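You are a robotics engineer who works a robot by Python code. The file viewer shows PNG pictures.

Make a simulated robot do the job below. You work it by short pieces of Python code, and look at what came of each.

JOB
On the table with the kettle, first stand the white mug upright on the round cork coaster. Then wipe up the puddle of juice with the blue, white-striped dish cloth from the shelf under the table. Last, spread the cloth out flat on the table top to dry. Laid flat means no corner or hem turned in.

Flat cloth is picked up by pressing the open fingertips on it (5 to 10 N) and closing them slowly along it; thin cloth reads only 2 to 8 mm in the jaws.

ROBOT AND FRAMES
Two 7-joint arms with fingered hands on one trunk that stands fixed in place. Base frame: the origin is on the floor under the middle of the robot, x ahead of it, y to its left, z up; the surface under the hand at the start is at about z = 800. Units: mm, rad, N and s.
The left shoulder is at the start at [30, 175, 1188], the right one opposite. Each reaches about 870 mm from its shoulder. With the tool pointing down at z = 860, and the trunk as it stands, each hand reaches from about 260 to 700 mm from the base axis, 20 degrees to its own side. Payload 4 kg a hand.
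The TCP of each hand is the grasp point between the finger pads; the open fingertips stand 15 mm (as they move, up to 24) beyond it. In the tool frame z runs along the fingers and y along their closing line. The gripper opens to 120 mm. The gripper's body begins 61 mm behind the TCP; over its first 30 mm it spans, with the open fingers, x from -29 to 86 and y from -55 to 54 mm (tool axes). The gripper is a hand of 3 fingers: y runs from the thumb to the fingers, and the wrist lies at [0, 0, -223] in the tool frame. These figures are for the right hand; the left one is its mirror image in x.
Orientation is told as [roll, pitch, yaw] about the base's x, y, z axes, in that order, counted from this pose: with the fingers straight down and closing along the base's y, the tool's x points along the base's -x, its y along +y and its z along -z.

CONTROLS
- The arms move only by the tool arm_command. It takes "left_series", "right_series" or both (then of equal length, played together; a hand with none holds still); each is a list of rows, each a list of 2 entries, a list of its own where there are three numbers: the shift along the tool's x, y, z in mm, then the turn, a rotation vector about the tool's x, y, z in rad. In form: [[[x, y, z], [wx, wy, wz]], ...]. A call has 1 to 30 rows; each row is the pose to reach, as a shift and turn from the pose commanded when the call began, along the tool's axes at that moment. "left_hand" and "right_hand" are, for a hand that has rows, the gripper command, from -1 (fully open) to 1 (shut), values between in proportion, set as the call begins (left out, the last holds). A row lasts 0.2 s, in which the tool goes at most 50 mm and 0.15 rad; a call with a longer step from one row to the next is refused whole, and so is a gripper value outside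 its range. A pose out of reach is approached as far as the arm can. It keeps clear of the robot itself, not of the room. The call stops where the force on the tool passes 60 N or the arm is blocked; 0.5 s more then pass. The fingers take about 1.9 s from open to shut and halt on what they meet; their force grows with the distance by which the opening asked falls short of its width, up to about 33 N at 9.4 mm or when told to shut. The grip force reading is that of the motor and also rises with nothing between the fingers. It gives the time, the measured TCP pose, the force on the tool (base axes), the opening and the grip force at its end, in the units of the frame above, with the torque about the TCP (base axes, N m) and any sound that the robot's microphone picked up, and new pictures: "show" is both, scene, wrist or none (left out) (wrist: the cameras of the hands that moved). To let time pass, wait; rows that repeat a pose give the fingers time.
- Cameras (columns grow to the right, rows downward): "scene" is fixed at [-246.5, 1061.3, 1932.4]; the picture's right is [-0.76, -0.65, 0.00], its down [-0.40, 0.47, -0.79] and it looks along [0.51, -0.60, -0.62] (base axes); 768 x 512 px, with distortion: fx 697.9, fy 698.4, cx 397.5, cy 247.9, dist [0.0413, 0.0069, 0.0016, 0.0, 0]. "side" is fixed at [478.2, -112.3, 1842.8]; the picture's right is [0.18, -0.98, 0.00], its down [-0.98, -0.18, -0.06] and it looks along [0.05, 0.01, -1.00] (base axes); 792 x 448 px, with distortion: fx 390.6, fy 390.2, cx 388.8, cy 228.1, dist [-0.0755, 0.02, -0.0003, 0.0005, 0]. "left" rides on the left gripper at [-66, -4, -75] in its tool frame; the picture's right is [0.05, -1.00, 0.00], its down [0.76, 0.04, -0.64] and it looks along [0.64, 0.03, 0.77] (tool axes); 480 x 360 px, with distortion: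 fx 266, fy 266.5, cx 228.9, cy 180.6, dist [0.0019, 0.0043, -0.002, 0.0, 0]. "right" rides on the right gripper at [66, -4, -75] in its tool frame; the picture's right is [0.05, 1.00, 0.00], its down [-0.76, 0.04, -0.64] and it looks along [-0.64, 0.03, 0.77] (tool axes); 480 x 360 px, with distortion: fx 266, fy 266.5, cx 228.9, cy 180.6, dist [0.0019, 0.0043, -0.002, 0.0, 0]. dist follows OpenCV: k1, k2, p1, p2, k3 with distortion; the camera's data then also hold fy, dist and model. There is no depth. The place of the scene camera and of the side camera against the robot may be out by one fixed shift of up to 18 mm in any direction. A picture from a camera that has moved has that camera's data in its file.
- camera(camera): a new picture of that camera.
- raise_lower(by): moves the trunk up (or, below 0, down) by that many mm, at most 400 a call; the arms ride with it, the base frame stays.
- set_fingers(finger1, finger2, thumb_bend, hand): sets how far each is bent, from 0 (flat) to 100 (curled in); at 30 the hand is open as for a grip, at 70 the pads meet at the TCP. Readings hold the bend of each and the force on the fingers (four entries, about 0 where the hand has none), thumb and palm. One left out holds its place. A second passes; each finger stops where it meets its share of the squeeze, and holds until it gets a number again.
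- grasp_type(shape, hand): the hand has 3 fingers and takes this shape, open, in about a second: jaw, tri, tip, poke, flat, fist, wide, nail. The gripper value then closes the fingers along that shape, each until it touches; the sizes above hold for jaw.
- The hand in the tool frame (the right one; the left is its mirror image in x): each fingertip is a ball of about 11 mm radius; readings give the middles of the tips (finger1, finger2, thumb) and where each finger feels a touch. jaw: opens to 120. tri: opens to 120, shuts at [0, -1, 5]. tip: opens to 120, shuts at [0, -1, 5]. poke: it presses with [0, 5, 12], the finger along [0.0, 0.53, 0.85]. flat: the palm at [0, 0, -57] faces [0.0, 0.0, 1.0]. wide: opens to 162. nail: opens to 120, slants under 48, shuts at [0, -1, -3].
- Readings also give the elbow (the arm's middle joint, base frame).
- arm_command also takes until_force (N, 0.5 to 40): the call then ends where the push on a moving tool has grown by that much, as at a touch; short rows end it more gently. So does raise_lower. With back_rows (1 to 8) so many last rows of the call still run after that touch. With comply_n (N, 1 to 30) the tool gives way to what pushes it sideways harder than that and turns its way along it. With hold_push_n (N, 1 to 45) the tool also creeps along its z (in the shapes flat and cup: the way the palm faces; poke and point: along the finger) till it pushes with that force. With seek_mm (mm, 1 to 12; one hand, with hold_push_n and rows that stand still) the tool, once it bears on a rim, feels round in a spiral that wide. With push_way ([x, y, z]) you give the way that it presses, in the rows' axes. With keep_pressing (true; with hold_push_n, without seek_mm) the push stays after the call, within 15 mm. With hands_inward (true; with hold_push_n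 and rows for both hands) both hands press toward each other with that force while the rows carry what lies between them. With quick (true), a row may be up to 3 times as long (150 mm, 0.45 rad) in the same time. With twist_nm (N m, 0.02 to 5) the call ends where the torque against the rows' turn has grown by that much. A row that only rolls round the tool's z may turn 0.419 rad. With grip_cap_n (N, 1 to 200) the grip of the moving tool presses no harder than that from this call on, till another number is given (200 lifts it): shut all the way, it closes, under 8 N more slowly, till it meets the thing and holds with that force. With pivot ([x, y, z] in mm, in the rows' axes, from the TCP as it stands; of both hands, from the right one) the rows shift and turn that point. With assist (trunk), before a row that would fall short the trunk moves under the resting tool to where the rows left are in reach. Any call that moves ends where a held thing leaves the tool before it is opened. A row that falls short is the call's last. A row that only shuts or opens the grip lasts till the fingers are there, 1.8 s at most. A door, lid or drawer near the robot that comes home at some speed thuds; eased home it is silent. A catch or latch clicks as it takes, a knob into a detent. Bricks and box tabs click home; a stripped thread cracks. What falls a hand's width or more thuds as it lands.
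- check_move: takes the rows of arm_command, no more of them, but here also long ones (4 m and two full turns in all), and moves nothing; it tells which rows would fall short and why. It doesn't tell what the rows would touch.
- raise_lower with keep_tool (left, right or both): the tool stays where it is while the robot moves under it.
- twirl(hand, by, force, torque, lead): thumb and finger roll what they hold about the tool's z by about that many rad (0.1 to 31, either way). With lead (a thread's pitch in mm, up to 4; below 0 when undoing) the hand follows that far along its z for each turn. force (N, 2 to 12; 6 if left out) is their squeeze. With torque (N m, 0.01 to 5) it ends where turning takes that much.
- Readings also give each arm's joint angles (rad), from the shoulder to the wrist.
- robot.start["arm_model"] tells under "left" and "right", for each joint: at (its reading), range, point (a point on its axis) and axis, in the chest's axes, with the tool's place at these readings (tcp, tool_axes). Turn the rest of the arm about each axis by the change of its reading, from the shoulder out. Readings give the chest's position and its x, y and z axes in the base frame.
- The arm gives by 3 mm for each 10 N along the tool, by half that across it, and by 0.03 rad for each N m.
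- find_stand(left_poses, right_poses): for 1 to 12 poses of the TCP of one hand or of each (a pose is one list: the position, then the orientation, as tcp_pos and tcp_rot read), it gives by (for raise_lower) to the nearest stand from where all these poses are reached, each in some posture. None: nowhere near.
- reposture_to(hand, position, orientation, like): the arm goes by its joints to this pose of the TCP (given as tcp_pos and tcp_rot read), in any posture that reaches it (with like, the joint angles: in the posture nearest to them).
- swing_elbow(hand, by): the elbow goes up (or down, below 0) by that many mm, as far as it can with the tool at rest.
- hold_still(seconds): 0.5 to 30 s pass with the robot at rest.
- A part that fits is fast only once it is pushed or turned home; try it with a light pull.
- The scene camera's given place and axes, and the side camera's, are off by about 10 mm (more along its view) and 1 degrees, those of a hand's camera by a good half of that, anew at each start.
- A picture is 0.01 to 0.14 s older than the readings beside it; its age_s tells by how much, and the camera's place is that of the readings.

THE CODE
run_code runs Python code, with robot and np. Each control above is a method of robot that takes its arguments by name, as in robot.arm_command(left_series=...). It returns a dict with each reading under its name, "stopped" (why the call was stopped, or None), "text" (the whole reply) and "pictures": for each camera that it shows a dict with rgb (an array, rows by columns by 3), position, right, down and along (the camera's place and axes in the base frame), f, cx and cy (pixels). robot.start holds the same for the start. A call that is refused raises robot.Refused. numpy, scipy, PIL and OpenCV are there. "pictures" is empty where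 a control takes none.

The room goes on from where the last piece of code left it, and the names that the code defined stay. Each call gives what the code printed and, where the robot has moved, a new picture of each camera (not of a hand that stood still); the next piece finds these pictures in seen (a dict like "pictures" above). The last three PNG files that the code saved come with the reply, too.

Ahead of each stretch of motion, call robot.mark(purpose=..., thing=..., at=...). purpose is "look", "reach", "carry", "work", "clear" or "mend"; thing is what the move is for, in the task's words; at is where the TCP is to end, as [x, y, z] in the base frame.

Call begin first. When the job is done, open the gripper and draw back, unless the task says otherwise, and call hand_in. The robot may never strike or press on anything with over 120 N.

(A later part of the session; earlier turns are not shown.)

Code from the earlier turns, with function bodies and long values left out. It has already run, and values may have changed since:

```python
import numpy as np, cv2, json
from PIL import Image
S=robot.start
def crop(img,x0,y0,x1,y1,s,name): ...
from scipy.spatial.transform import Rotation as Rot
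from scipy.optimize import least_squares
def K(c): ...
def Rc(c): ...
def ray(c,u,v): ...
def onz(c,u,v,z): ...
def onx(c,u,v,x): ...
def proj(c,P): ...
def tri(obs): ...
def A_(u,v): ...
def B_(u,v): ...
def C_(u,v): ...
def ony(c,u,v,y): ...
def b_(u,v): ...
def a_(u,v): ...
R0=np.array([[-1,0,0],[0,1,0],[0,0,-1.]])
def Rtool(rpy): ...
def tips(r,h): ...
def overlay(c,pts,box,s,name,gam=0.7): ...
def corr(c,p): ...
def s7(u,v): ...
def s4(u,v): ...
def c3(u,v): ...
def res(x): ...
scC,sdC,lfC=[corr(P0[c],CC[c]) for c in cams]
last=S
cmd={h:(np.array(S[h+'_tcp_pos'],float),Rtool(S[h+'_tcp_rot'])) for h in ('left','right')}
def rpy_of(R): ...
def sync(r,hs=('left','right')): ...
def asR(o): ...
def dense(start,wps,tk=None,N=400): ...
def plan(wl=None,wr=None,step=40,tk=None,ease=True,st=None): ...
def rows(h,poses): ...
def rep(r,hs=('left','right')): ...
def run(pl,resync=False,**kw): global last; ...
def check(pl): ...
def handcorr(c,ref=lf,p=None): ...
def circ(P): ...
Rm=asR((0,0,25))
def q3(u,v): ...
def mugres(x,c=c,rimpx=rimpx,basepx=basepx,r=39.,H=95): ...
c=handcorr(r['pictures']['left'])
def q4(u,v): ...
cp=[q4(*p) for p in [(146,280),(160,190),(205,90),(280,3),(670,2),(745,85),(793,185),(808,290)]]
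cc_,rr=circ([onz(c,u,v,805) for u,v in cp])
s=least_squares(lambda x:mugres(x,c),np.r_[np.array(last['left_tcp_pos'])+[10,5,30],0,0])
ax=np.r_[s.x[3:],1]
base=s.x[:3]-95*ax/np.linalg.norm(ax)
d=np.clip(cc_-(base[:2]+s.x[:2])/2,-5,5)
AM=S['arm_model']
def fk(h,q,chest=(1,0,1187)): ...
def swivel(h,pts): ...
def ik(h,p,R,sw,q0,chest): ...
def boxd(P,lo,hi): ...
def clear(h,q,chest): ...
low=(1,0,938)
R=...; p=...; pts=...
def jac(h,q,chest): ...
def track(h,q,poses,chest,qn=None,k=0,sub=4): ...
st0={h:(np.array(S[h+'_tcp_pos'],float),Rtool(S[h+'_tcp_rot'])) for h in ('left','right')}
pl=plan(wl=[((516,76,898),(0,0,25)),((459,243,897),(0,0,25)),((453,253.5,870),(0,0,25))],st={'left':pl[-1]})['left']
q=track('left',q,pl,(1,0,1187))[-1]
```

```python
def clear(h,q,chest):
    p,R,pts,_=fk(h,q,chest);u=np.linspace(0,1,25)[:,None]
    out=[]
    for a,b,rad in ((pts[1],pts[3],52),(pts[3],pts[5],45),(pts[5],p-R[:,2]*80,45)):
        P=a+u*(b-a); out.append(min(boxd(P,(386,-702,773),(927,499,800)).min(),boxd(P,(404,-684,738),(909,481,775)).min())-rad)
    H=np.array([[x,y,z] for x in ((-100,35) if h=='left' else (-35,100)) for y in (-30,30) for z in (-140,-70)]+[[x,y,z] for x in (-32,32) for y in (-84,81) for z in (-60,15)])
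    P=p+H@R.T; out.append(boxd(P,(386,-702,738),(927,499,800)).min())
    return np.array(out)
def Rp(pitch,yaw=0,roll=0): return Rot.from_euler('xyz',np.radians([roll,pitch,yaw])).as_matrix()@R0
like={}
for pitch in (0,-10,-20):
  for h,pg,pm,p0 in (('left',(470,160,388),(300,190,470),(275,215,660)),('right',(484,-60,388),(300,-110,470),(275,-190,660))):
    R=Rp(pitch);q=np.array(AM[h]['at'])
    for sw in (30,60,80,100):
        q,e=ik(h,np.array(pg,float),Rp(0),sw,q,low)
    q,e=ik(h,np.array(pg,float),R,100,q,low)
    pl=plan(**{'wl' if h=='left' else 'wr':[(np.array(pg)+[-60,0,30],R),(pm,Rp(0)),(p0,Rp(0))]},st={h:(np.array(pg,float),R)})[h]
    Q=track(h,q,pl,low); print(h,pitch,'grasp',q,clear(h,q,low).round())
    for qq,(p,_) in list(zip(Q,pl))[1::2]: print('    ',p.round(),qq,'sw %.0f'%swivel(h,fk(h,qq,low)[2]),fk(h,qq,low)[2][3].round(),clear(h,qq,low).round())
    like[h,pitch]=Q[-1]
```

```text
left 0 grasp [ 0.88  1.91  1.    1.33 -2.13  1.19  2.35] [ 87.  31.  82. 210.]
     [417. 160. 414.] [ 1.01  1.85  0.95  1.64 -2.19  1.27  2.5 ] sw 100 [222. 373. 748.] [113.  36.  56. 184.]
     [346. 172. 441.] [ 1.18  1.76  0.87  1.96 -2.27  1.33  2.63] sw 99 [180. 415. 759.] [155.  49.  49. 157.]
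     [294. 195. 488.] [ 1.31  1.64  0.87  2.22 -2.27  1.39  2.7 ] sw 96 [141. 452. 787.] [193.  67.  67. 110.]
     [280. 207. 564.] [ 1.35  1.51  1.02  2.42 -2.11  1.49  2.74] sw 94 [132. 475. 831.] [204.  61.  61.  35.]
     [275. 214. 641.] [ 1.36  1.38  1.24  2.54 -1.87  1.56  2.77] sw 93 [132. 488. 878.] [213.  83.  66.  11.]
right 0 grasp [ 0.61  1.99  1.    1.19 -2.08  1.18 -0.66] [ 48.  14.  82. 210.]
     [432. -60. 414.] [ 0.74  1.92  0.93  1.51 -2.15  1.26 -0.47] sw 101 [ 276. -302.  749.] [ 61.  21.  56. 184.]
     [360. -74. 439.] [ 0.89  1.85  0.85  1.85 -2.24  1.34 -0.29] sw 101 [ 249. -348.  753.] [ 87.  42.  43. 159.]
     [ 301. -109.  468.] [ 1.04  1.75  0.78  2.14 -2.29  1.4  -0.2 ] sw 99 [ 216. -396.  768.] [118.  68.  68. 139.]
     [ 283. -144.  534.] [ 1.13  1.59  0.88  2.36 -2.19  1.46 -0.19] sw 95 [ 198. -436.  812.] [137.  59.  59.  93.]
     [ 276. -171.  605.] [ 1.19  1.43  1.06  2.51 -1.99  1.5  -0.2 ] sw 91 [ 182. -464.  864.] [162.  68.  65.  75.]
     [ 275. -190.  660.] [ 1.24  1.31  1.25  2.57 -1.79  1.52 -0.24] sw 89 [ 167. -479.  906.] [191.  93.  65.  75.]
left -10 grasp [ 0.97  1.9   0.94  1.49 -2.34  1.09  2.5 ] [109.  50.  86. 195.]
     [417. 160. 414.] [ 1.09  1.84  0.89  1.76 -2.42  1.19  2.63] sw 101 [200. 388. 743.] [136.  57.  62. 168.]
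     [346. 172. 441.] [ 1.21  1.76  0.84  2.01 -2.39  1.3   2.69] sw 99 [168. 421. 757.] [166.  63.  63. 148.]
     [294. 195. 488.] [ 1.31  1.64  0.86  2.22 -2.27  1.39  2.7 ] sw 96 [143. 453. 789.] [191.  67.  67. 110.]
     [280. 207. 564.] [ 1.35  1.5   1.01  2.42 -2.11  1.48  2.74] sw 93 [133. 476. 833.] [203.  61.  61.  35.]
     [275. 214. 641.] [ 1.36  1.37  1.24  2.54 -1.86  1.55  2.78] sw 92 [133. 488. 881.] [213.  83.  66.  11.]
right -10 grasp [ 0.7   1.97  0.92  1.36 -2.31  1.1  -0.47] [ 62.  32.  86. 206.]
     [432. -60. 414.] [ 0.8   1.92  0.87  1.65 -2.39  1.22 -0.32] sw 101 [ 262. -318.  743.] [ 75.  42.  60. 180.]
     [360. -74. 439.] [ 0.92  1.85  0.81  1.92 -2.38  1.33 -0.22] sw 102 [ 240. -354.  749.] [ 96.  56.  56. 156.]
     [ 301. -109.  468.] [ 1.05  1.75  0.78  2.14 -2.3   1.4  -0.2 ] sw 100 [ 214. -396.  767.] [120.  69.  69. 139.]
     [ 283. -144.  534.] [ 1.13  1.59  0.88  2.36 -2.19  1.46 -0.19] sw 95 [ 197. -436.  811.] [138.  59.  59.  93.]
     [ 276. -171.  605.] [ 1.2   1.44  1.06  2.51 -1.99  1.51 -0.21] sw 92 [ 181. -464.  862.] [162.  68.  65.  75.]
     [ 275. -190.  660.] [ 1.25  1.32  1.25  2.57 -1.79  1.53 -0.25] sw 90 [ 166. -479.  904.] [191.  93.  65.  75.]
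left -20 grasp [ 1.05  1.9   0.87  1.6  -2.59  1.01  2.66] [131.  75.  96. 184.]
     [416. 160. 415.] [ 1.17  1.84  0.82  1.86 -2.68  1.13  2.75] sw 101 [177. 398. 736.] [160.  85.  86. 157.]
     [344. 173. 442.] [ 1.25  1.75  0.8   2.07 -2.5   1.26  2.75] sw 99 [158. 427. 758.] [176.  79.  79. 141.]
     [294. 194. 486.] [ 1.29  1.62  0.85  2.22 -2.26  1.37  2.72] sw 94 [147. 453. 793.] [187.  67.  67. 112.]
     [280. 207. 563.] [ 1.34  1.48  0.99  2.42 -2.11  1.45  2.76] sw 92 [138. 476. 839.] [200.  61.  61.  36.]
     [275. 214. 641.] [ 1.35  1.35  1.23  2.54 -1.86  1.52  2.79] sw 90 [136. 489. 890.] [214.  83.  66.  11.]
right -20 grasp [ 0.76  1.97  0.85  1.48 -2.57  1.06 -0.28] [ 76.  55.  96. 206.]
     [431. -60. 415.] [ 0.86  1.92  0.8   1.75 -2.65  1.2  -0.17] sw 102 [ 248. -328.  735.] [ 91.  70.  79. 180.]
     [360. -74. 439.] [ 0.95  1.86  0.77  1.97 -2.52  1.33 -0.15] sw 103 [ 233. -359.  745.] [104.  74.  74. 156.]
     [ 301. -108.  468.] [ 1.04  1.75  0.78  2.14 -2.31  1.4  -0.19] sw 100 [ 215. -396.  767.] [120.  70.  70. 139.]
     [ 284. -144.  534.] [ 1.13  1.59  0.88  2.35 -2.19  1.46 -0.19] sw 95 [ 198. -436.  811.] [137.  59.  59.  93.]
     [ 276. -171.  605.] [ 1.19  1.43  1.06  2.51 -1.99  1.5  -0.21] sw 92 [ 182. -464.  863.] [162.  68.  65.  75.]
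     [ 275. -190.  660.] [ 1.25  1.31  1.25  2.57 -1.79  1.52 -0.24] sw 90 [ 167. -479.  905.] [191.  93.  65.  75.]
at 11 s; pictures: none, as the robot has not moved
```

```python
print('cam box',Rtool(S['left_tcp_rot']).T@(tri([(scC,*s7(165,395)),(sdC,*s4(190,85))])[0]-S['left_tcp_pos']),'blk',Rtool(S['left_tcp_rot']).T@(tri([(scC,*s7(455,540)),(sdC,*s4(130,325))])[0]-S['left_tcp_pos']))
nom=(1,0,1187)
GP={'left':np.array((470,160,388.)),'right':np.array((484,-60,388.))}
gap={'left':np.array((262,215,800.)),'right':np.array((300,-140,800.))}
out1=plan(wl=[((455,254,900),(0,0,25)),((450,254,935),(0,0,22)),((400,258,945),(0,0,12)),((325,262,925),(0,0,0))],
          wr=[((540,-240,1035),(0,0,0)),((480,-236,1005),(0,0,0)),((410,-230,965),(0,0,0)),((335,-222,915),(0,0,0))])
check(out1)
LK={}
for h in ('left','right'):
    Q=track(h,last[h+'_joint angles'],out1[h],nom);q1=Q[-1];print(h,'after retreat',q1,fk(h,q1,nom)[2][3].round())
    q=np.array(AM[h]['at'])
    for sw in (30,60,80,102): q,e=ik(h,GP[h],Rp(0),sw,q,low)
    g=gap[h]-[0,0,249]
    pl=plan(**{'wl' if h=='left' else 'wr':[(GP[h]+[-60,0,40],Rp(0)),((GP[h]+g)/2*[1,1,0]+[-30,0,470],Rp(0)),(g,Rp(0))]},st={h:(GP[h],Rp(0))})[h]
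    LK[h]=track(h,q,pl,low)[-1];print('like',LK[h],fk(h,LK[h],nom)[0],fk(h,LK[h],nom)[2][3])
    for u in np.linspace(0,1,9):
        qq=q1+(LK[h]-q1)*u;p,R,pts,_=fk(h,qq,nom);print('   ',p.round(),np.degrees(rpy_of(R)).round(),pts[3].round(),clear(h,qq,nom).round())
    print('lowering',[clear(h,LK[h],(1,0,z)).round().min() for z in range(1187,930,-25)])
```

```text
cam box [-78.85  -0.89 -92.53] blk [ 38.02   0.1  -95.78]
every row is in reach
left fingertips at the last pose, as now bent (base frame): [[341.0, 308.0, 920.0], [310.0, 296.0, 921.0], [326.0, 217.0, 922.0]]
right fingertips at the last pose, as now bent (base frame): [[319.0, -153.0, 910.0], [349.0, -153.0, 910.0], [335.0, -295.0, 912.0]]
left after retreat [-0.07  0.53 -0.43  2.37 -0.59  0.22  1.85] [ 228.  269. 1441.]
like [ 1.43  1.54  0.98  2.45 -2.18  1.49  2.7 ] [262. 215. 800.] [ 106.    478.29 1067.42]
    [325. 262. 925.] [ 0. -0. -0.] [ 228.  269. 1441.] [474. 308. 169. 114.]
    [256. 256. 886.] [-1. 15. -6.] [ 258.  292. 1403.] [474. 264. 151. 113.]
    [198. 250. 861.] [ -4.  27. -13.] [ 278.  323. 1358.] [469. 229. 157. 100.]
    [158. 240. 843.] [ -9.  33. -22.] [ 283.  359. 1308.] [451. 206. 169. 111.]
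    [139. 226. 825.] [-12.  33. -28.] [ 273.  396. 1256.] [418. 195. 172. 115.]
    [142. 208. 807.] [-13.  29. -30.] [ 248.  429. 1205.] [376. 192. 168. 112.]
    [168. 192. 794.] [-10.  21. -25.] [ 210.  456. 1155.] [344. 194. 154.  97.]
    [212. 190. 791.] [ -5.  11. -15.] [ 162.  473. 1109.] [330. 200. 127.  69.]
    [262. 215. 800.] [-0. -0.  0.] [ 106.  478. 1067.] [335. 210. 103.  74.]
lowering [np.float64(74.0), np.float64(51.0), np.float64(31.0), np.float64(24.0), np.float64(24.0), np.float64(24.0), np.float64(24.0), np.float64(24.0), np.float64(24.0), np.float64(33.0), np.float64(54.0)]
right after retreat [-0.08  0.59 -0.31  2.36 -0.85  0.23 -0.91] [ 244. -258. 1431.]
like [ 1.12  1.61  0.97  2.34 -2.13  1.52 -0.23] [ 300. -140.  800.] [ 201.65 -431.36 1056.7 ]
    [ 335. -222.  915.] [-0. -0.  0.] [ 244. -258. 1431.] [474. 296. 157. 102.]
    [ 281. -220.  878.] [-2. 12.  6.] [ 275. -274. 1393.] [473. 256. 134.  90.]
    [ 238. -216.  851.] [-2. 21. 12.] [ 297. -297. 1349.] [463. 223. 129. 110.]
    [ 209. -206.  829.] [-0. 26. 18.] [ 308. -324. 1301.] [441. 199. 131. 121.]
    [ 196. -190.  811.] [ 2. 27. 22.] [ 307. -353. 1250.] [404. 186. 132. 118.]
    [ 200. -168.  797.] [ 2. 23. 23.] [ 295. -380. 1199.] [357. 181. 126. 111.]
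    [ 221. -146.  789.] [ 2. 17. 20.] [ 272. -403. 1149.] [315. 182. 112.  98.]
    [ 256. -133.  790.] [ 1.  9. 12.] [ 241. -421. 1101.] [282. 186.  92.  83.]
    [ 300. -140.  800.] [ 0. -0. -0.] [ 202. -431. 1057.] [264. 194.  72.  54.]
lowering [np.float64(54.0), np.float64(54.0), np.float64(46.0), np.float64(41.0), np.float64(41.0), np.float64(41.0), np.float64(41.0), np.float64(41.0), np.float64(41.0), np.float64(41.0), np.float64(41.0)]
at 11 s; pictures: scene, side
```

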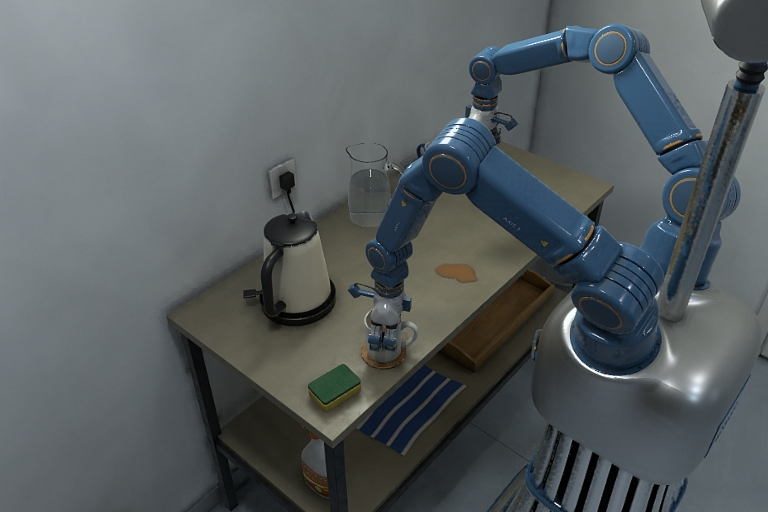

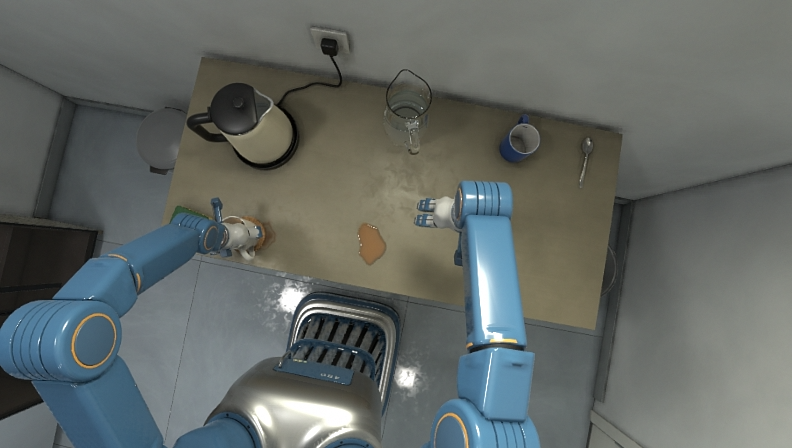

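```python
up=plan(wl=[((456,255,900),(0,0,25)),((460,256,975),(0,0,18))])
ql=track('left',last['left_joint angles'],up['left'],nom)[-1]
for h,q1 in (('left',ql),('right',np.array(last['right_joint angles']))):
    print(h,q1)
    for u in np.linspace(0,1,11):
        qq=q1+(LK[h]-q1)*u;p,R,pts,_=fk(h,qq,nom)
        H=p+np.array([[x,y,z] for x in (-25,0,25) for y in (-75,-50,50,75) for z in (15,-20)])@R.T
        md=min(np.linalg.norm(np.maximum(0,np.c_[np.linalg.norm(H[:,:2]-c_,axis=1)-r_,H[:,2]-z_]),axis=1).min() for c_,r_,z_ in (((465,258),40,901),((425,225),20,890)))
        print('   ',p.round(),np.degrees(rpy_of(R)).round(),pts[3].round(),clear(h,qq,nom).round(),'mug',round(md))
```

```text
left [-0.05  0.61 -0.28  1.88 -0.32  0.63  1.96]
    [460. 256. 975.] [-0. -0. 18.] [ 250.  261. 1425.] [474. 353. 210. 160.] mug 60
    [394. 264. 921.] [ 5. 12. 14.] [ 271.  282. 1394.] [473. 293. 154.  93.] mug 7
    [332. 269. 882.] [ 8. 22.  9.] [ 285.  307. 1359.] [468. 241. 112.  51.] mug 37
    [277. 271. 854.] [ 8. 31.  4.] [ 291.  336. 1322.] [455. 199.  95.  59.] mug 96
    [234. 267. 833.] [ 6. 36. -3.] [ 288.  366. 1283.] [435. 169.  99.  43.] mug 145
    [205. 259. 816.] [  3.  37. -10.] [ 276.  395. 1244.] [405. 154. 110.  57.] mug 175
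    [189. 245. 801.] [ -0.  35. -15.] [ 255.  422. 1205.] [374. 152. 118.  66.] mug 182
    [188. 229. 789.] [ -2.  29. -17.] [ 227.  445. 1167.] [348. 160. 123.  72.] mug 178
    [202. 214. 784.] [ -2.  21. -15.] [ 191.  463. 1131.] [332. 173. 121.  63.] mug 163
    [228. 207. 787.] [-1. 11. -9.] [ 151.  474. 1098.] [328. 190. 112.  56.] mug 143
    [262. 215. 800.] [-0. -0.  0.] [ 106.  478. 1067.] [335. 210. 103.  74.] mug 124
right [ 0.1   0.78  0.07  1.26 -0.44  1.12 -1.42]
    [ 578. -243. 1052.] [-0.  0. -0.] [ 288. -270. 1378.] [471. 430. 287. 237.] mug 417
    [ 526. -257.  980.] [-5. 11. -1.] [ 302. -287. 1349.] [463. 353. 213. 153.] mug 401
    [ 473. -266.  922.] [-9. 19. -1.] [ 310. -306. 1317.] [449. 285. 152.  86.] mug 398
    [ 422. -270.  877.] [-12.  26.   0.] [ 313. -326. 1284.] [430. 229. 103.  35.] mug 397
    [ 376. -267.  842.] [-13.  30.   3.] [ 311. -346. 1250.] [404. 185.  65.   2.] mug 394
    [ 339. -257.  815.] [-14.  31.   5.] [ 304. -366. 1216.] [372. 156.  37.  10.] mug 389
    [ 311. -240.  794.] [-13.  29.   8.] [ 292. -384. 1183.] [342. 139.  29.  34.] mug 378
    [ 293. -218.  782.] [-11.  25.   9.] [ 275. -401. 1149.] [315. 136.  38.  42.] mug 362
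    [ 285. -191.  777.] [-8. 18.  9.] [ 254. -414. 1117.] [291. 146.  50.  51.] mug 338
    [ 288. -163.  783.] [-5. 10.  6.] [ 229. -425. 1086.] [274. 167.  61.  59.] mug 312
    [ 300. -140.  800.] [ 0. -0. -0.] [ 202. -431. 1057.] [264. 194.  72.  54.] mug 287
at 11 s; pictures: none, as the robot has not moved
```

```python
out1=plan(wl=[((457,255,900),(0,0,25)),((452,256,945),(0,0,21)),((400,268,965),(0,0,12))],
          wr=[((555,-240,1046),(0,0,0)),((525,-238,1038),(0,0,0)),((480,-235,1025),(0,0,0))])
for h in ('left','right'):
    q1=track(h,last[h+'_joint angles'],out1[h],nom)[-1]
    print(h,q1)
    for u in np.linspace(0,1,11):
        qq=q1+(LK[h]-q1)*u;p,R,pts,_=fk(h,qq,nom)
        H=p+np.array([[x,y,z] for x in (-25,0,25) for y in (-75,-50,50,75) for z in (15,-20)])@R.T
        md=min(np.linalg.norm(np.maximum(0,np.c_[np.linalg.norm(H[:,:2]-c_,axis=1)-r_,H[:,2]-z_]),axis=1).min() for c_,r_,z_ in (((465,258),40,901),((425,225),20,890)))
        print('   ',p.round(),np.degrees(rpy_of(R)).round(),pts[3].round(),clear(h,qq,nom).round(),'mug',round(md))
```

```text
left [-0.03  0.51 -0.31  2.1  -0.4   0.5   1.89]
    [400. 268. 965.] [ 0.  0. 12.] [ 224.  273. 1442.] [474. 343. 200. 150.] mug 49
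    [341. 269. 920.] [ 3. 12.  7.] [ 249.  291. 1412.] [474. 292. 155.  95.] mug 39
    [285. 270. 888.] [ 4. 23.  2.] [ 268.  314. 1378.] [473. 248. 131.  94.] mug 89
    [238. 268. 863.] [ 3. 31. -4.] [ 277.  341. 1340.] [464. 212. 125.  77.] mug 140
    [203. 263. 844.] [  1.  35. -11.] [ 278.  370. 1300.] [448. 188. 131.  72.] mug 179
    [180. 253. 826.] [ -3.  36. -17.] [ 269.  399. 1258.] [421. 175. 138.  84.] mug 192
    [171. 239. 810.] [ -5.  33. -21.] [ 251.  425. 1217.] [386. 172. 141.  87.] mug 194
    [176. 223. 797.] [ -5.  27. -21.] [ 224.  448. 1176.] [358. 176. 140.  86.] mug 184
    [195. 209. 790.] [ -4.  20. -18.] [ 190.  465. 1137.] [338. 185. 131.  72.] mug 166
    [226. 204. 790.] [ -2.  10. -10.] [ 150.  476. 1101.] [330. 196. 116.  61.] mug 144
    [262. 215. 800.] [-0. -0.  0.] [ 106.  478. 1067.] [335. 210. 103.  74.] mug 124
right [ 0.1   0.55  0.03  1.79 -0.5   0.84 -1.3 ]
    [ 480. -235. 1025.] [-0. -0.  0.] [ 234. -284. 1429.] [474. 403. 260. 210.] mug 385
    [ 434. -242.  969.] [-4. 10.  2.] [ 258. -298. 1400.] [474. 343. 203. 144.] mug 378
    [ 390. -248.  924.] [-6. 18.  4.] [ 276. -314. 1366.] [470. 290. 155.  92.] mug 376
    [ 351. -249.  888.] [-8. 24.  7.] [ 289. -333. 1330.] [459. 244. 115.  57.] mug 378
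    [ 317. -246.  858.] [-9. 28. 10.] [ 294. -353. 1292.] [439. 208.  88.  50.] mug 381
    [ 292. -236.  833.] [-8. 28. 13.] [ 293. -372. 1252.] [409. 182.  74.  52.] mug 380
    [ 275. -221.  813.] [-8. 27. 14.] [ 286. -390. 1211.] [371. 167.  71.  64.] mug 372
    [ 267. -201.  799.] [-6. 22. 15.] [ 272. -406. 1171.] [336. 163.  72.  68.] mug 356
    [ 269. -178.  791.] [-5. 16. 13.] [ 253. -419. 1131.] [305. 168.  73.  69.] mug 334
    [ 280. -156.  791.] [-3.  8.  8.] [ 229. -427. 1093.] [280. 179.  73.  64.] mug 308
    [ 300. -140.  800.] [ 0. -0. -0.] [ 202. -431. 1057.] [264. 194.  72.  54.] mug 287
at 11 s; pictures: none, as the robot has not moved
```

```python
robot.mark(purpose='clear',thing='white mug',at=[400,268,965])
r=run({'left':[cmd['left']]},left_hand=-0.8,grip_cap_n=200)
print(r['left_finger forces'],r['left_fingertips'])
if r['left_opening']>98:
    out1=plan(wl=[((456,254.5,900),(0,0,25)),((452,256,945),(0,0,21)),((400,268,965),(0,0,12))],
          wr=[((555,-240,1046),(0,0,0)),((525,-238,1038),(0,0,0)),((480,-235,1025),(0,0,0))],step=30)
    r=run(out1,right_hand=-0.1)
    print(r['left_joint angles'],r['right_joint angles'])
```

```text
t 12.3 stopped: None chest [2.1, -0.3, 1187.1]
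  left [453.5, 253.6, 869.8] [-0.06  0.11 24.87] F [0.0, 0.0, -0.7] open 108.8 grip 0.1 elbow [303.5, 254.2, 1366.1]
  | left joints allow a turn about the tool's z of: [5.76, -2.094]
[0.0, 0.0, 0.0, 0.1, 0.0, 0.0] [[-15.2, 64.6, 4.4], [14.9, 62.9, 4.8], [0.0, -65.9, 3.0]]
t 14.0 stopped: None chest [2.1, -0.3, 1187.1]
  left [400.3, 268.2, 966.2] [-0.17 -0.34 12.15] F [-0.4, -0.4, -0.7] open 109.0 grip 0.0 elbow [223.3, 273.7, 1442.6]
  right [480.3, -234.2, 1025.7] [ 0.    0.   -0.06] F [0.1, -0.1, 0.0] open 63.9 grip 0.0 elbow [234.1, -285.7, 1427.9]
  | left joints allow a turn about the tool's z of: [5.585, -2.443] | right joints allow a turn about the tool's z of: [5.585, -1.92]
[-0.047, 0.513, -0.337, 2.105, -0.38, 0.483, 1.873] [0.103, 0.55, 0.031, 1.789, -0.501, 0.838, -1.302]
at 14 s; pictures: scene, right, left, side
```

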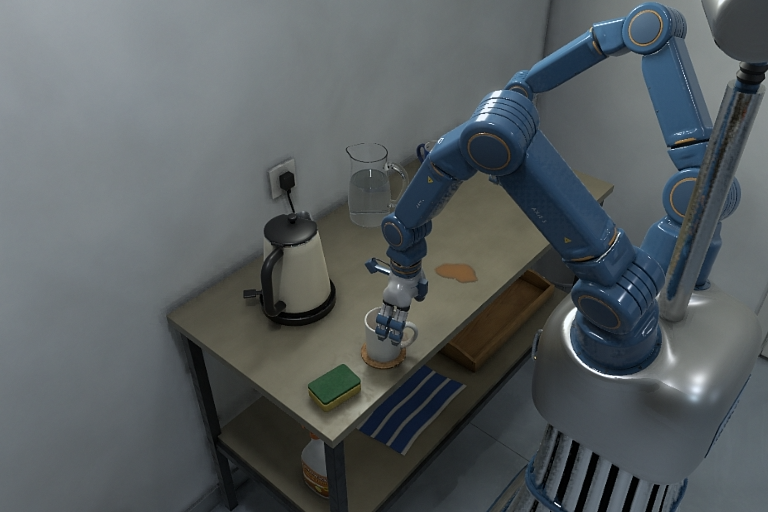

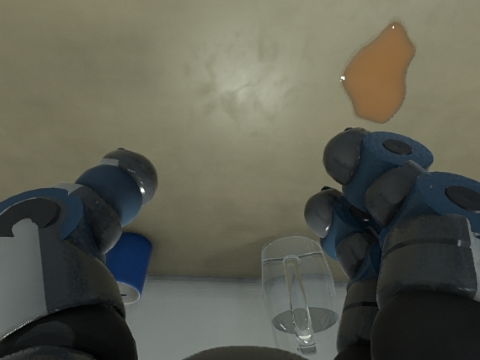

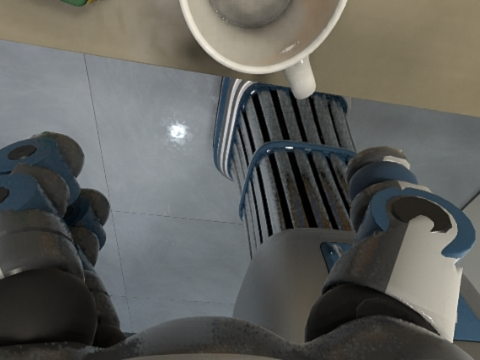

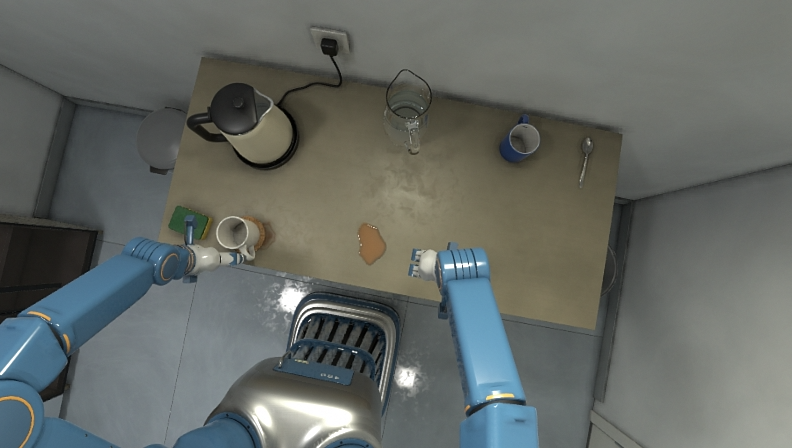

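```python
R_a=seen['right']; L3=seen['left']
print('ring',tri([(handcorr(L3),305,148),(sdC,338,343)]),'ring low',tri([(handcorr(L3),300,89),(sdC,343,313)]))
robot.mark(purpose='reach',thing='dish cloth',at=[262,215,800])
r=robot.reposture_to(hand='left',position=[262,215,800],orientation=[0,0,0],like=[float(v) for v in LK['left']]); last=r; sync(r,['left']); rep(r,['left']); print(r['left_joint angles'])
```

```text
ring (array([127.9 ,   1.87, 439.63]), [14.9, 14.9]) ring low (array([212.45,  13.54, 261.76]), [5.7, 5.7])
t 17.0 stopped: None chest [-0.1, -0.9, 1185.5]
  left [262.7, 215.7, 799.8] [-0.06 -0.06 -0.17] F [-0.6, 1.2, 0.3] open 109.0 grip 0.0 elbow [113.8, 482.0, 1081.9]
[1.405, 1.492, 0.958, 2.447, -2.168, 1.449, 2.731]
at 17 s; pictures: scene, left, side
```

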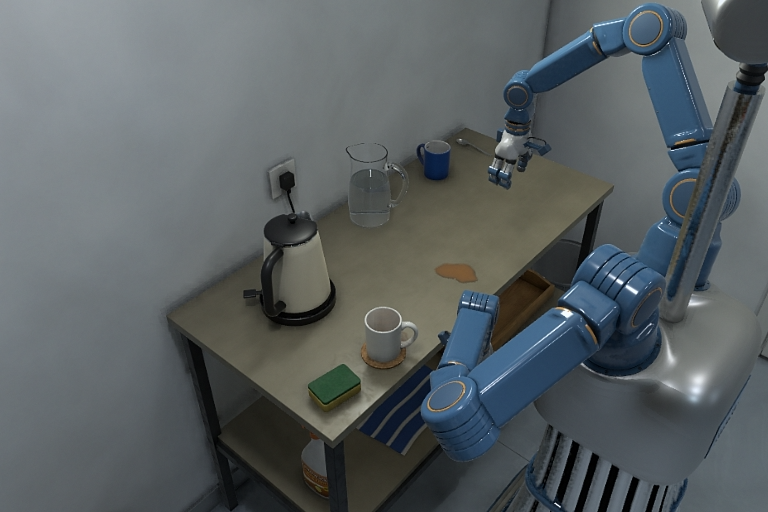

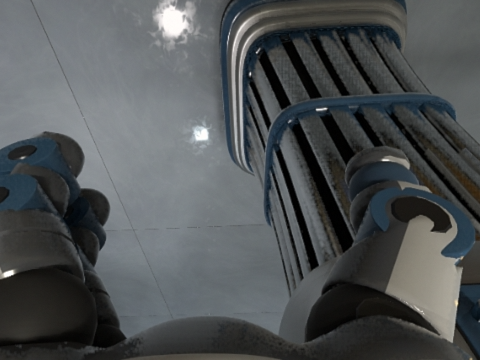

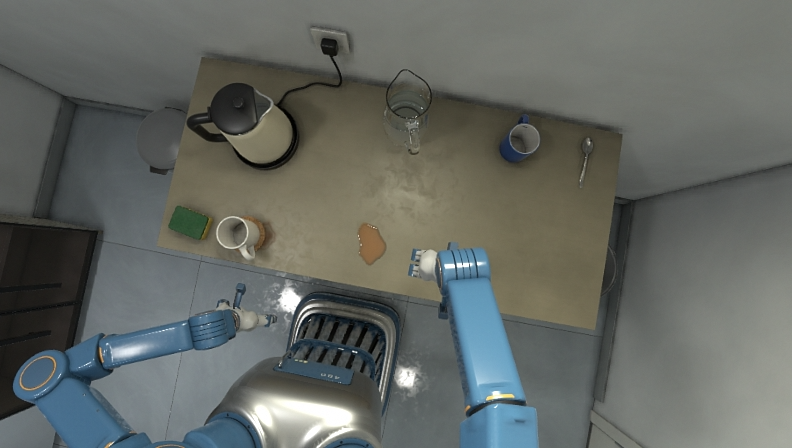

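```python
scene_free=seen['scene']
robot.mark(purpose='reach',thing='dish cloth',at=[300,-140,800])
r=robot.reposture_to(hand='right',position=[300,-140,800],orientation=[0,0,0],like=[float(v) for v in LK['right']]); last=r; sync(r,['right']); rep(r); print(r['right_joint angles'],r['trunk travel left (down, up)'])
ch=np.array(r['chest position'])
mins=[min(clear(h,r[h+'_joint angles'],ch-[0,0,d]).min() for d in range(0,251,10)) for h in ('left','right')]; print(mins)
if min(mins)>15 and not r['stopped']:
    R_b=robot.camera(camera='right')['pictures']['right']
    robot.mark(purpose='reach',thing='dish cloth',at=[300,-140,552])
    r=robot.raise_lower(by=r['trunk travel left (down, up)'][0]); last=r; sync(r); rep(r); print(r['left_joint angles'],r['right_joint angles'],r['trunk travel left (down, up)'])
    Image.fromarray((255*(R_b['rgb']/255.)**0.6).astype(np.uint8)).resize((960,720),Image.BICUBIC).save('a.png')
```

```text
t 19.6 stopped: None chest [1.6, 0.2, 1190.2]
  left [262.1, 215.3, 799.8] [-0.17  0.06 -0.23] F [-0.8, -1.0, 0.4] open 109.0 grip 0.1 elbow [113.3, 479.2, 1081.7]
  right [300.3, -141.6, 798.9] [ 0.17  0.23 -0.34] F [0.5, -0.3, 0.5] open 65.6 grip 0.1 elbow [216.1, -430.5, 1080.5]
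[1.07, 1.545, 0.916, 2.332, -2.107, 1.435, -0.178] [-250.0, 290.0]
[np.float64(22.565075201130867), np.float64(40.080318885199915)]
t 23.1 stopped: None chest [-0.1, 0.9, 940.6]
  left [263.4, 214.8, 550.0] [-0.06  0.06 -0.23] F [0.1, 1.0, -0.2] open 109.0 grip 0.2 elbow [114.3, 478.9, 833.1]
  right [301.1, -140.0, 550.6] [ 0.17  0.23 -0.29] F [-0.1, -0.4, 0.1] open 65.6 grip 0.1 elbow [217.2, -431.9, 833.9]
[1.407, 1.504, 0.951, 2.436, -2.18, 1.447, 2.723] [1.07, 1.546, 0.915, 2.327, -2.108, 1.431, -0.182] [0.0, 540.0]
at 23 s; pictures: scene, right, left, side, a.png
```

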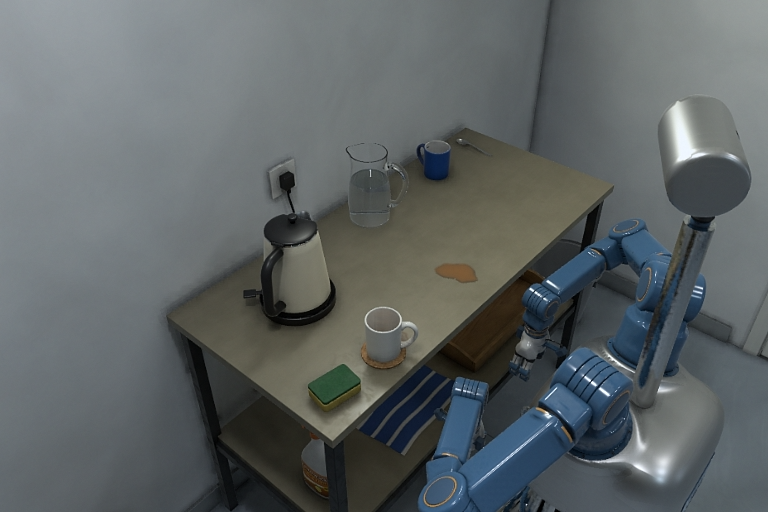

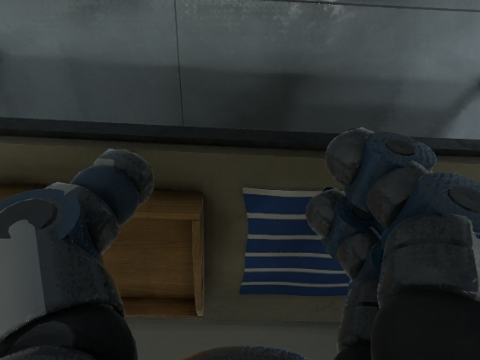

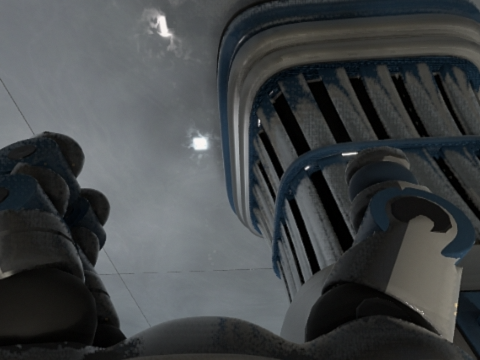

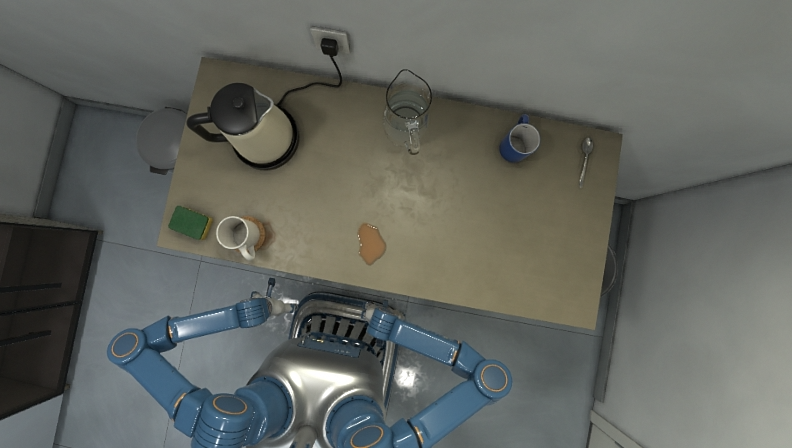

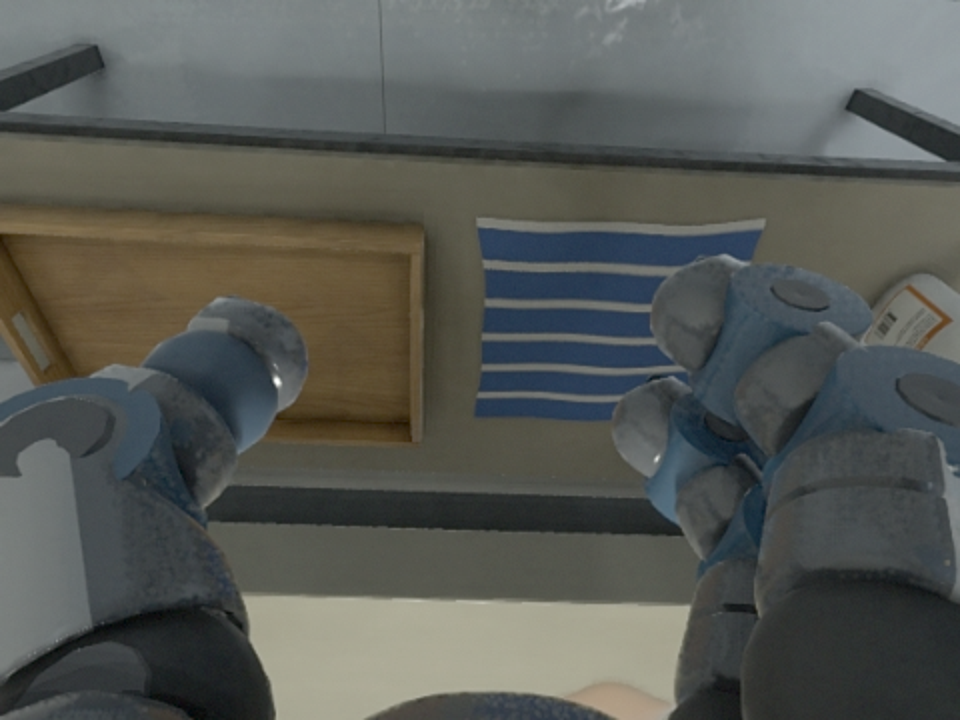

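```python
R_c=seen['right']
def h2(u,v): return ((u+.5)/2-.5,(v+.5)/2-.5)
overlay(R_c,[],(180,120,360,330),5,'a.png',0.5)
overlay(R_b,[],(190,70,400,220),5,'b.png',0.5)
print('FR',tri([(R_b,*h2(476,218)),(R_c,242,187.5)]),tri([(R_b,*h2(476,218)),(R_c,242,187.5),(scC,*A_(745,622)[1:])]))
print('FL',tri([(R_b,*h2(767,219)),(scC,*A_(497,902)[1:])]))
print('BR',tri([(R_b,*h2(474,416)),(R_c,239,293)]))
print('tray',tri([(R_b,*h2(426,225)),(R_c,204,197)]),tri([(R_b,*h2(422,443)),(R_c,204,317)]))
print('table edge top',onz(R_b,*h2(450,600),800),'bottom',onx(R_b,*h2(450,527),386),'rail bottom',onx(R_b,*h2(450,489),404),onx(R_b,*h2(450,489),415))
for z in (370,380,390): print(z,'shelf edge',onz(R_b,*h2(450,158),z),onz(R_c,240,146,z))
print('legs',onz(R_b,*h2(103,66),0),onz(R_b,*h2(848,108),0))
```

```text
FR (array([ 479.55, -111.57,  345.21]), [0.9, 0.9]) (array([ 471.27, -113.24,  358.9 ]), [2.4, 2.8, 1.6])
FL (array([458.16, 188.23, 360.53]), [1.8, 1.8])
BR (array([779.48, -93.19, 343.89]), [0.8, 0.8])
tray (array([ 478.76, -163.31,  368.03]), [0.7, 0.7]) (array([ 785.31, -164.68,  392.1 ]), [0.5, 0.5])
table edge top [ 389.22 -138.29  800.  ] bottom [ 386.   -138.58  777.53] rail bottom [ 404.   -138.1   749.26] [ 415.   -137.74  741.1 ]
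370 shelf edge [ 409.59 -140.72  370.  ] [ 396.14 -122.72  370.  ]
380 shelf edge [ 406.12 -140.77  380.  ] [ 389.79 -123.58  380.  ]
390 shelf edge [ 402.64 -140.83  390.  ] [ 383.44 -124.43  390.  ]
legs [ 431.73 -648.39    0.  ] [435.93 468.66   0.  ]
at 23 s; pictures: a.png, b.png
```

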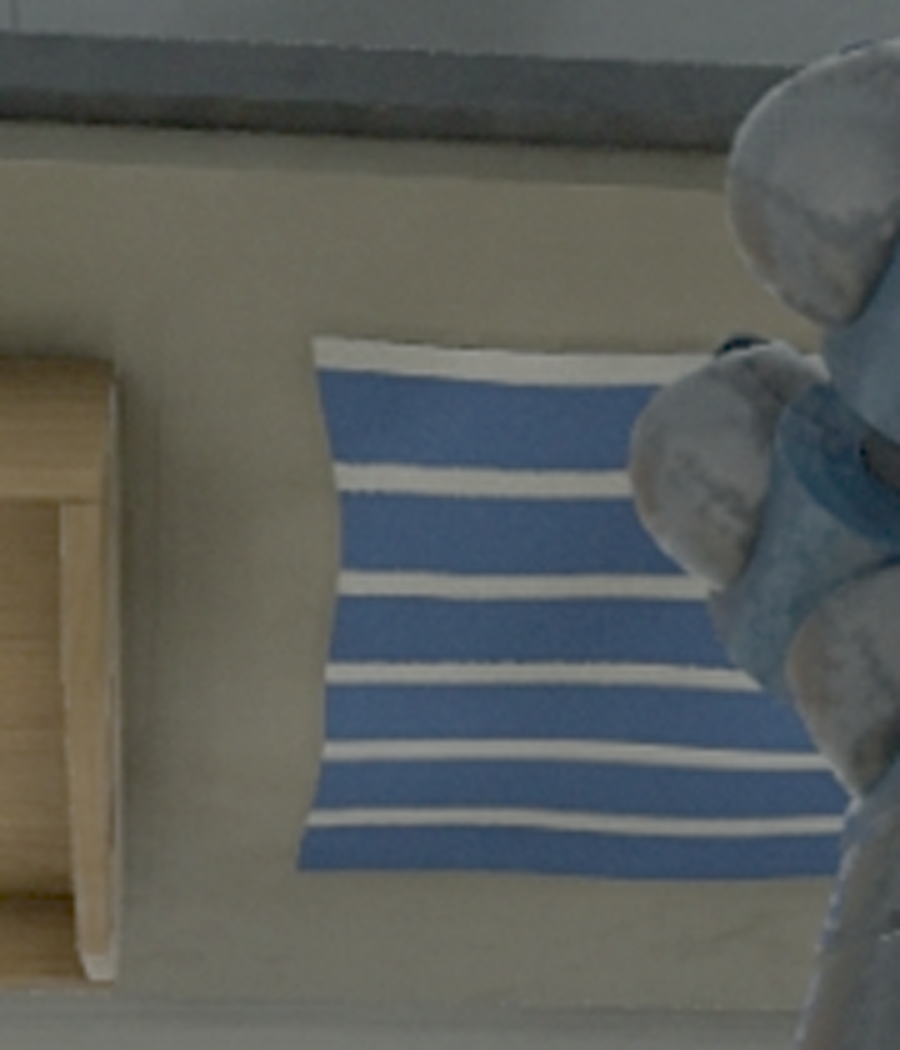

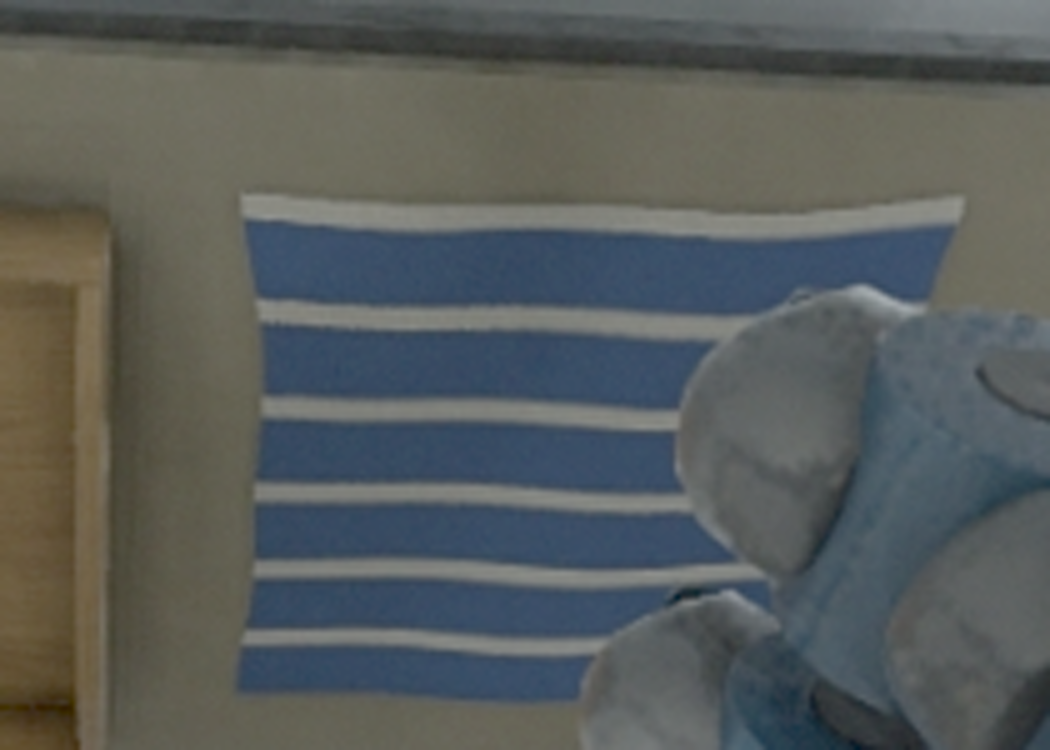

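```python
def clear(h,q,chest):
    p,R,pts,_=fk(h,q,chest);u=np.linspace(0,1,25)[:,None]
    out=[]
    for a,b,rad in ((pts[1],pts[3],52),(pts[3],pts[5],45),(pts[5],p-R[:,2]*80,45)):
        P=a+u*(b-a); out.append(min(boxd(P,(386,-702,775),(927,499,800)).min(),boxd(P,(406,-684,742),(909,481,775)).min())-rad)
    H=np.array([[x,y,z] for x in ((-100,35) if h=='left' else (-35,100)) for y in (-30,30) for z in (-120,-70)]+[[x,y,z] for x in (-32,32) for y in (-84,81) for z in (-60,15)])
    P=p+H@R.T; out.append(boxd(P,(386,-702,742),(927,499,800)).min())
    return np.array(out)
def sim(pl,every=2,r=None):
    r=r or last; ch=r['chest position']; out={}
    for h in pl:
        Q=track(h,r[h+'_joint angles'],pl[h],ch); out[h]=Q; print(h)
        for i,(qq,(p,R)) in enumerate(zip(Q,pl[h])):
            if i%every==every-1 or i==len(Q)-1:
                pp,_,pts,_=fk(h,qq,ch); print('   ',p.round(),'err %.0f'%np.linalg.norm(pp-p),qq,'sw %.0f'%swivel(h,pts),pts[3].round(),clear(h,qq,ch).round())
    return out
pl=plan(wl=[((320,200,485),(0,0,-35)),((410,178,435),(0,0,-70)),((503,166,400),(0,0,-88)),((505,166,366),(0,0,-88))],
        wr=[((345,-120,490),(0,0,-35)),((425,-100,438),(0,0,-70)),((516,-91,400),(0,0,-88)),((518,-91,366),(0,0,-88))])
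sim(pl); check(pl)
print('jug handle',tri([(scC,408,186),(sdC,*c3(822,398))]),'base',onz(scC,370,217,803),onz(scC,370,226,800),'rim',tri([(scC,367,152),(sdC,*c3(807,228))]))
print('blue mug',tri([(scC,437,146),(sdC,*c3(1152,357))]),'kettle',tri([(scC,292,217),(sdC,*c3(292,247))]),'spout',onz(sdC,*c3(400,250),1010))
```

```text
left
    [277. 211. 529.] err 0 [ 1.34  1.51  0.9   2.35 -2.19  1.39  2.55] sw 91 [133. 474. 828.] [203.  66.  66.  93.]
    [299. 205. 503.] err 0 [ 1.25  1.53  0.84  2.23 -2.19  1.31  2.32] sw 88 [159. 462. 826.] [176.  54.  54. 119.]
    [326. 199. 481.] err 0 [ 1.16  1.54  0.8   2.1  -2.17  1.23  2.08] sw 85 [188. 447. 825.] [148.  44.  44. 141.]
    [355. 190. 462.] err 0 [ 1.05  1.56  0.77  1.97 -2.12  1.16  1.83] sw 83 [216. 428. 825.] [120.  32.  32. 160.]
    [393. 181. 443.] err 0 [ 0.94  1.59  0.75  1.79 -2.05  1.09  1.54] sw 80 [245. 403. 822.] [ 91.  17.  33. 179.]
    [455. 172. 423.] err 0 [ 0.8   1.66  0.77  1.5  -1.92  1.03  1.17] sw 79 [278. 361. 814.] [ 57.  -9.  51. 199.]
    [504. 166. 385.] err 0 [ 0.67  1.8   0.79  1.12 -1.81  0.98  0.77] sw 80 [296. 307. 787.] [ 38.  -7.  90. 237.]
    [505. 166. 366.] err 0 [ 0.65  1.85  0.79  1.04 -1.8   0.95  0.73] sw 80 [294. 295. 774.] [ 40.   5. 108. 256.]
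right
    [ 311. -134.  532.] err 0 [ 1.07  1.61  0.91  2.25 -2.14  1.45 -0.04] sw 96 [ 213. -422.  812.] [121.  32.  32.  97.]
    [ 328. -126.  508.] err 0 [ 1.07  1.7   0.92  2.15 -2.19  1.46  0.13] sw 100 [ 212. -408.  785.] [122.  28.  28. 115.]
    [ 350. -118.  486.] err 0 [ 1.06  1.79  0.94  2.03 -2.23  1.47  0.29] sw 104 [ 212. -390.  762.] [122.  21.  21. 136.]
    [ 375. -110.  466.] err 0 [ 1.03  1.88  0.99  1.89 -2.25  1.47  0.44] sw 108 [ 215. -370.  742.] [122.  16.  16. 156.]
    [ 410. -103.  446.] err 0 [ 0.98  1.96  1.06  1.72 -2.28  1.46  0.57] sw 112 [ 224. -343.  727.] [117.  24.  28. 176.]
    [468. -95. 425.] err 0 [ 0.84  2.04  1.17  1.41 -2.27  1.4   0.63] sw 115 [ 249. -300.  722.] [ 95.  25.  50. 197.]
    [517. -91. 385.] err 31 [ 0.64  2.06  1.26  1.   -2.22  1.25  0.63] sw 112 [ 281. -253.  735.] [ 60.  13.  75. 221.]
    [518. -91. 366.] err 42 [ 0.6   2.06  1.23  0.91 -2.19  1.19  0.61] sw 109 [ 286. -244.  738.] [ 55.  14.  88. 233.]
every row is in reach
left fingertips at the last pose, as now bent (base frame): [[570.0, 155.0, 361.0], [567.0, 185.0, 361.0], [438.0, 165.0, 363.0]]
right fingertips at the last pose, as now bent (base frame): [[560.0, -74.0, 361.0], [561.0, -104.0, 361.0], [472.0, -92.0, 363.0]]
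jug handle (array([ 725.67, -136.21,  935.72]), [3.5, 3.5]) base [ 830.36 -104.44  803.  ] [804.63 -75.74 800.  ] rim (array([ 830.18,  -99.28, 1013.32]), [0.8, 0.8])
blue mug (array([ 821.82, -392.77,  908.04]), [0.3, 0.3]) kettle (array([ 737.28,  252.94, 1040.14]), [1.8, 1.8]) spout [ 760.25  188.78 1010.  ]
at 23 s; pictures: scene, side
```

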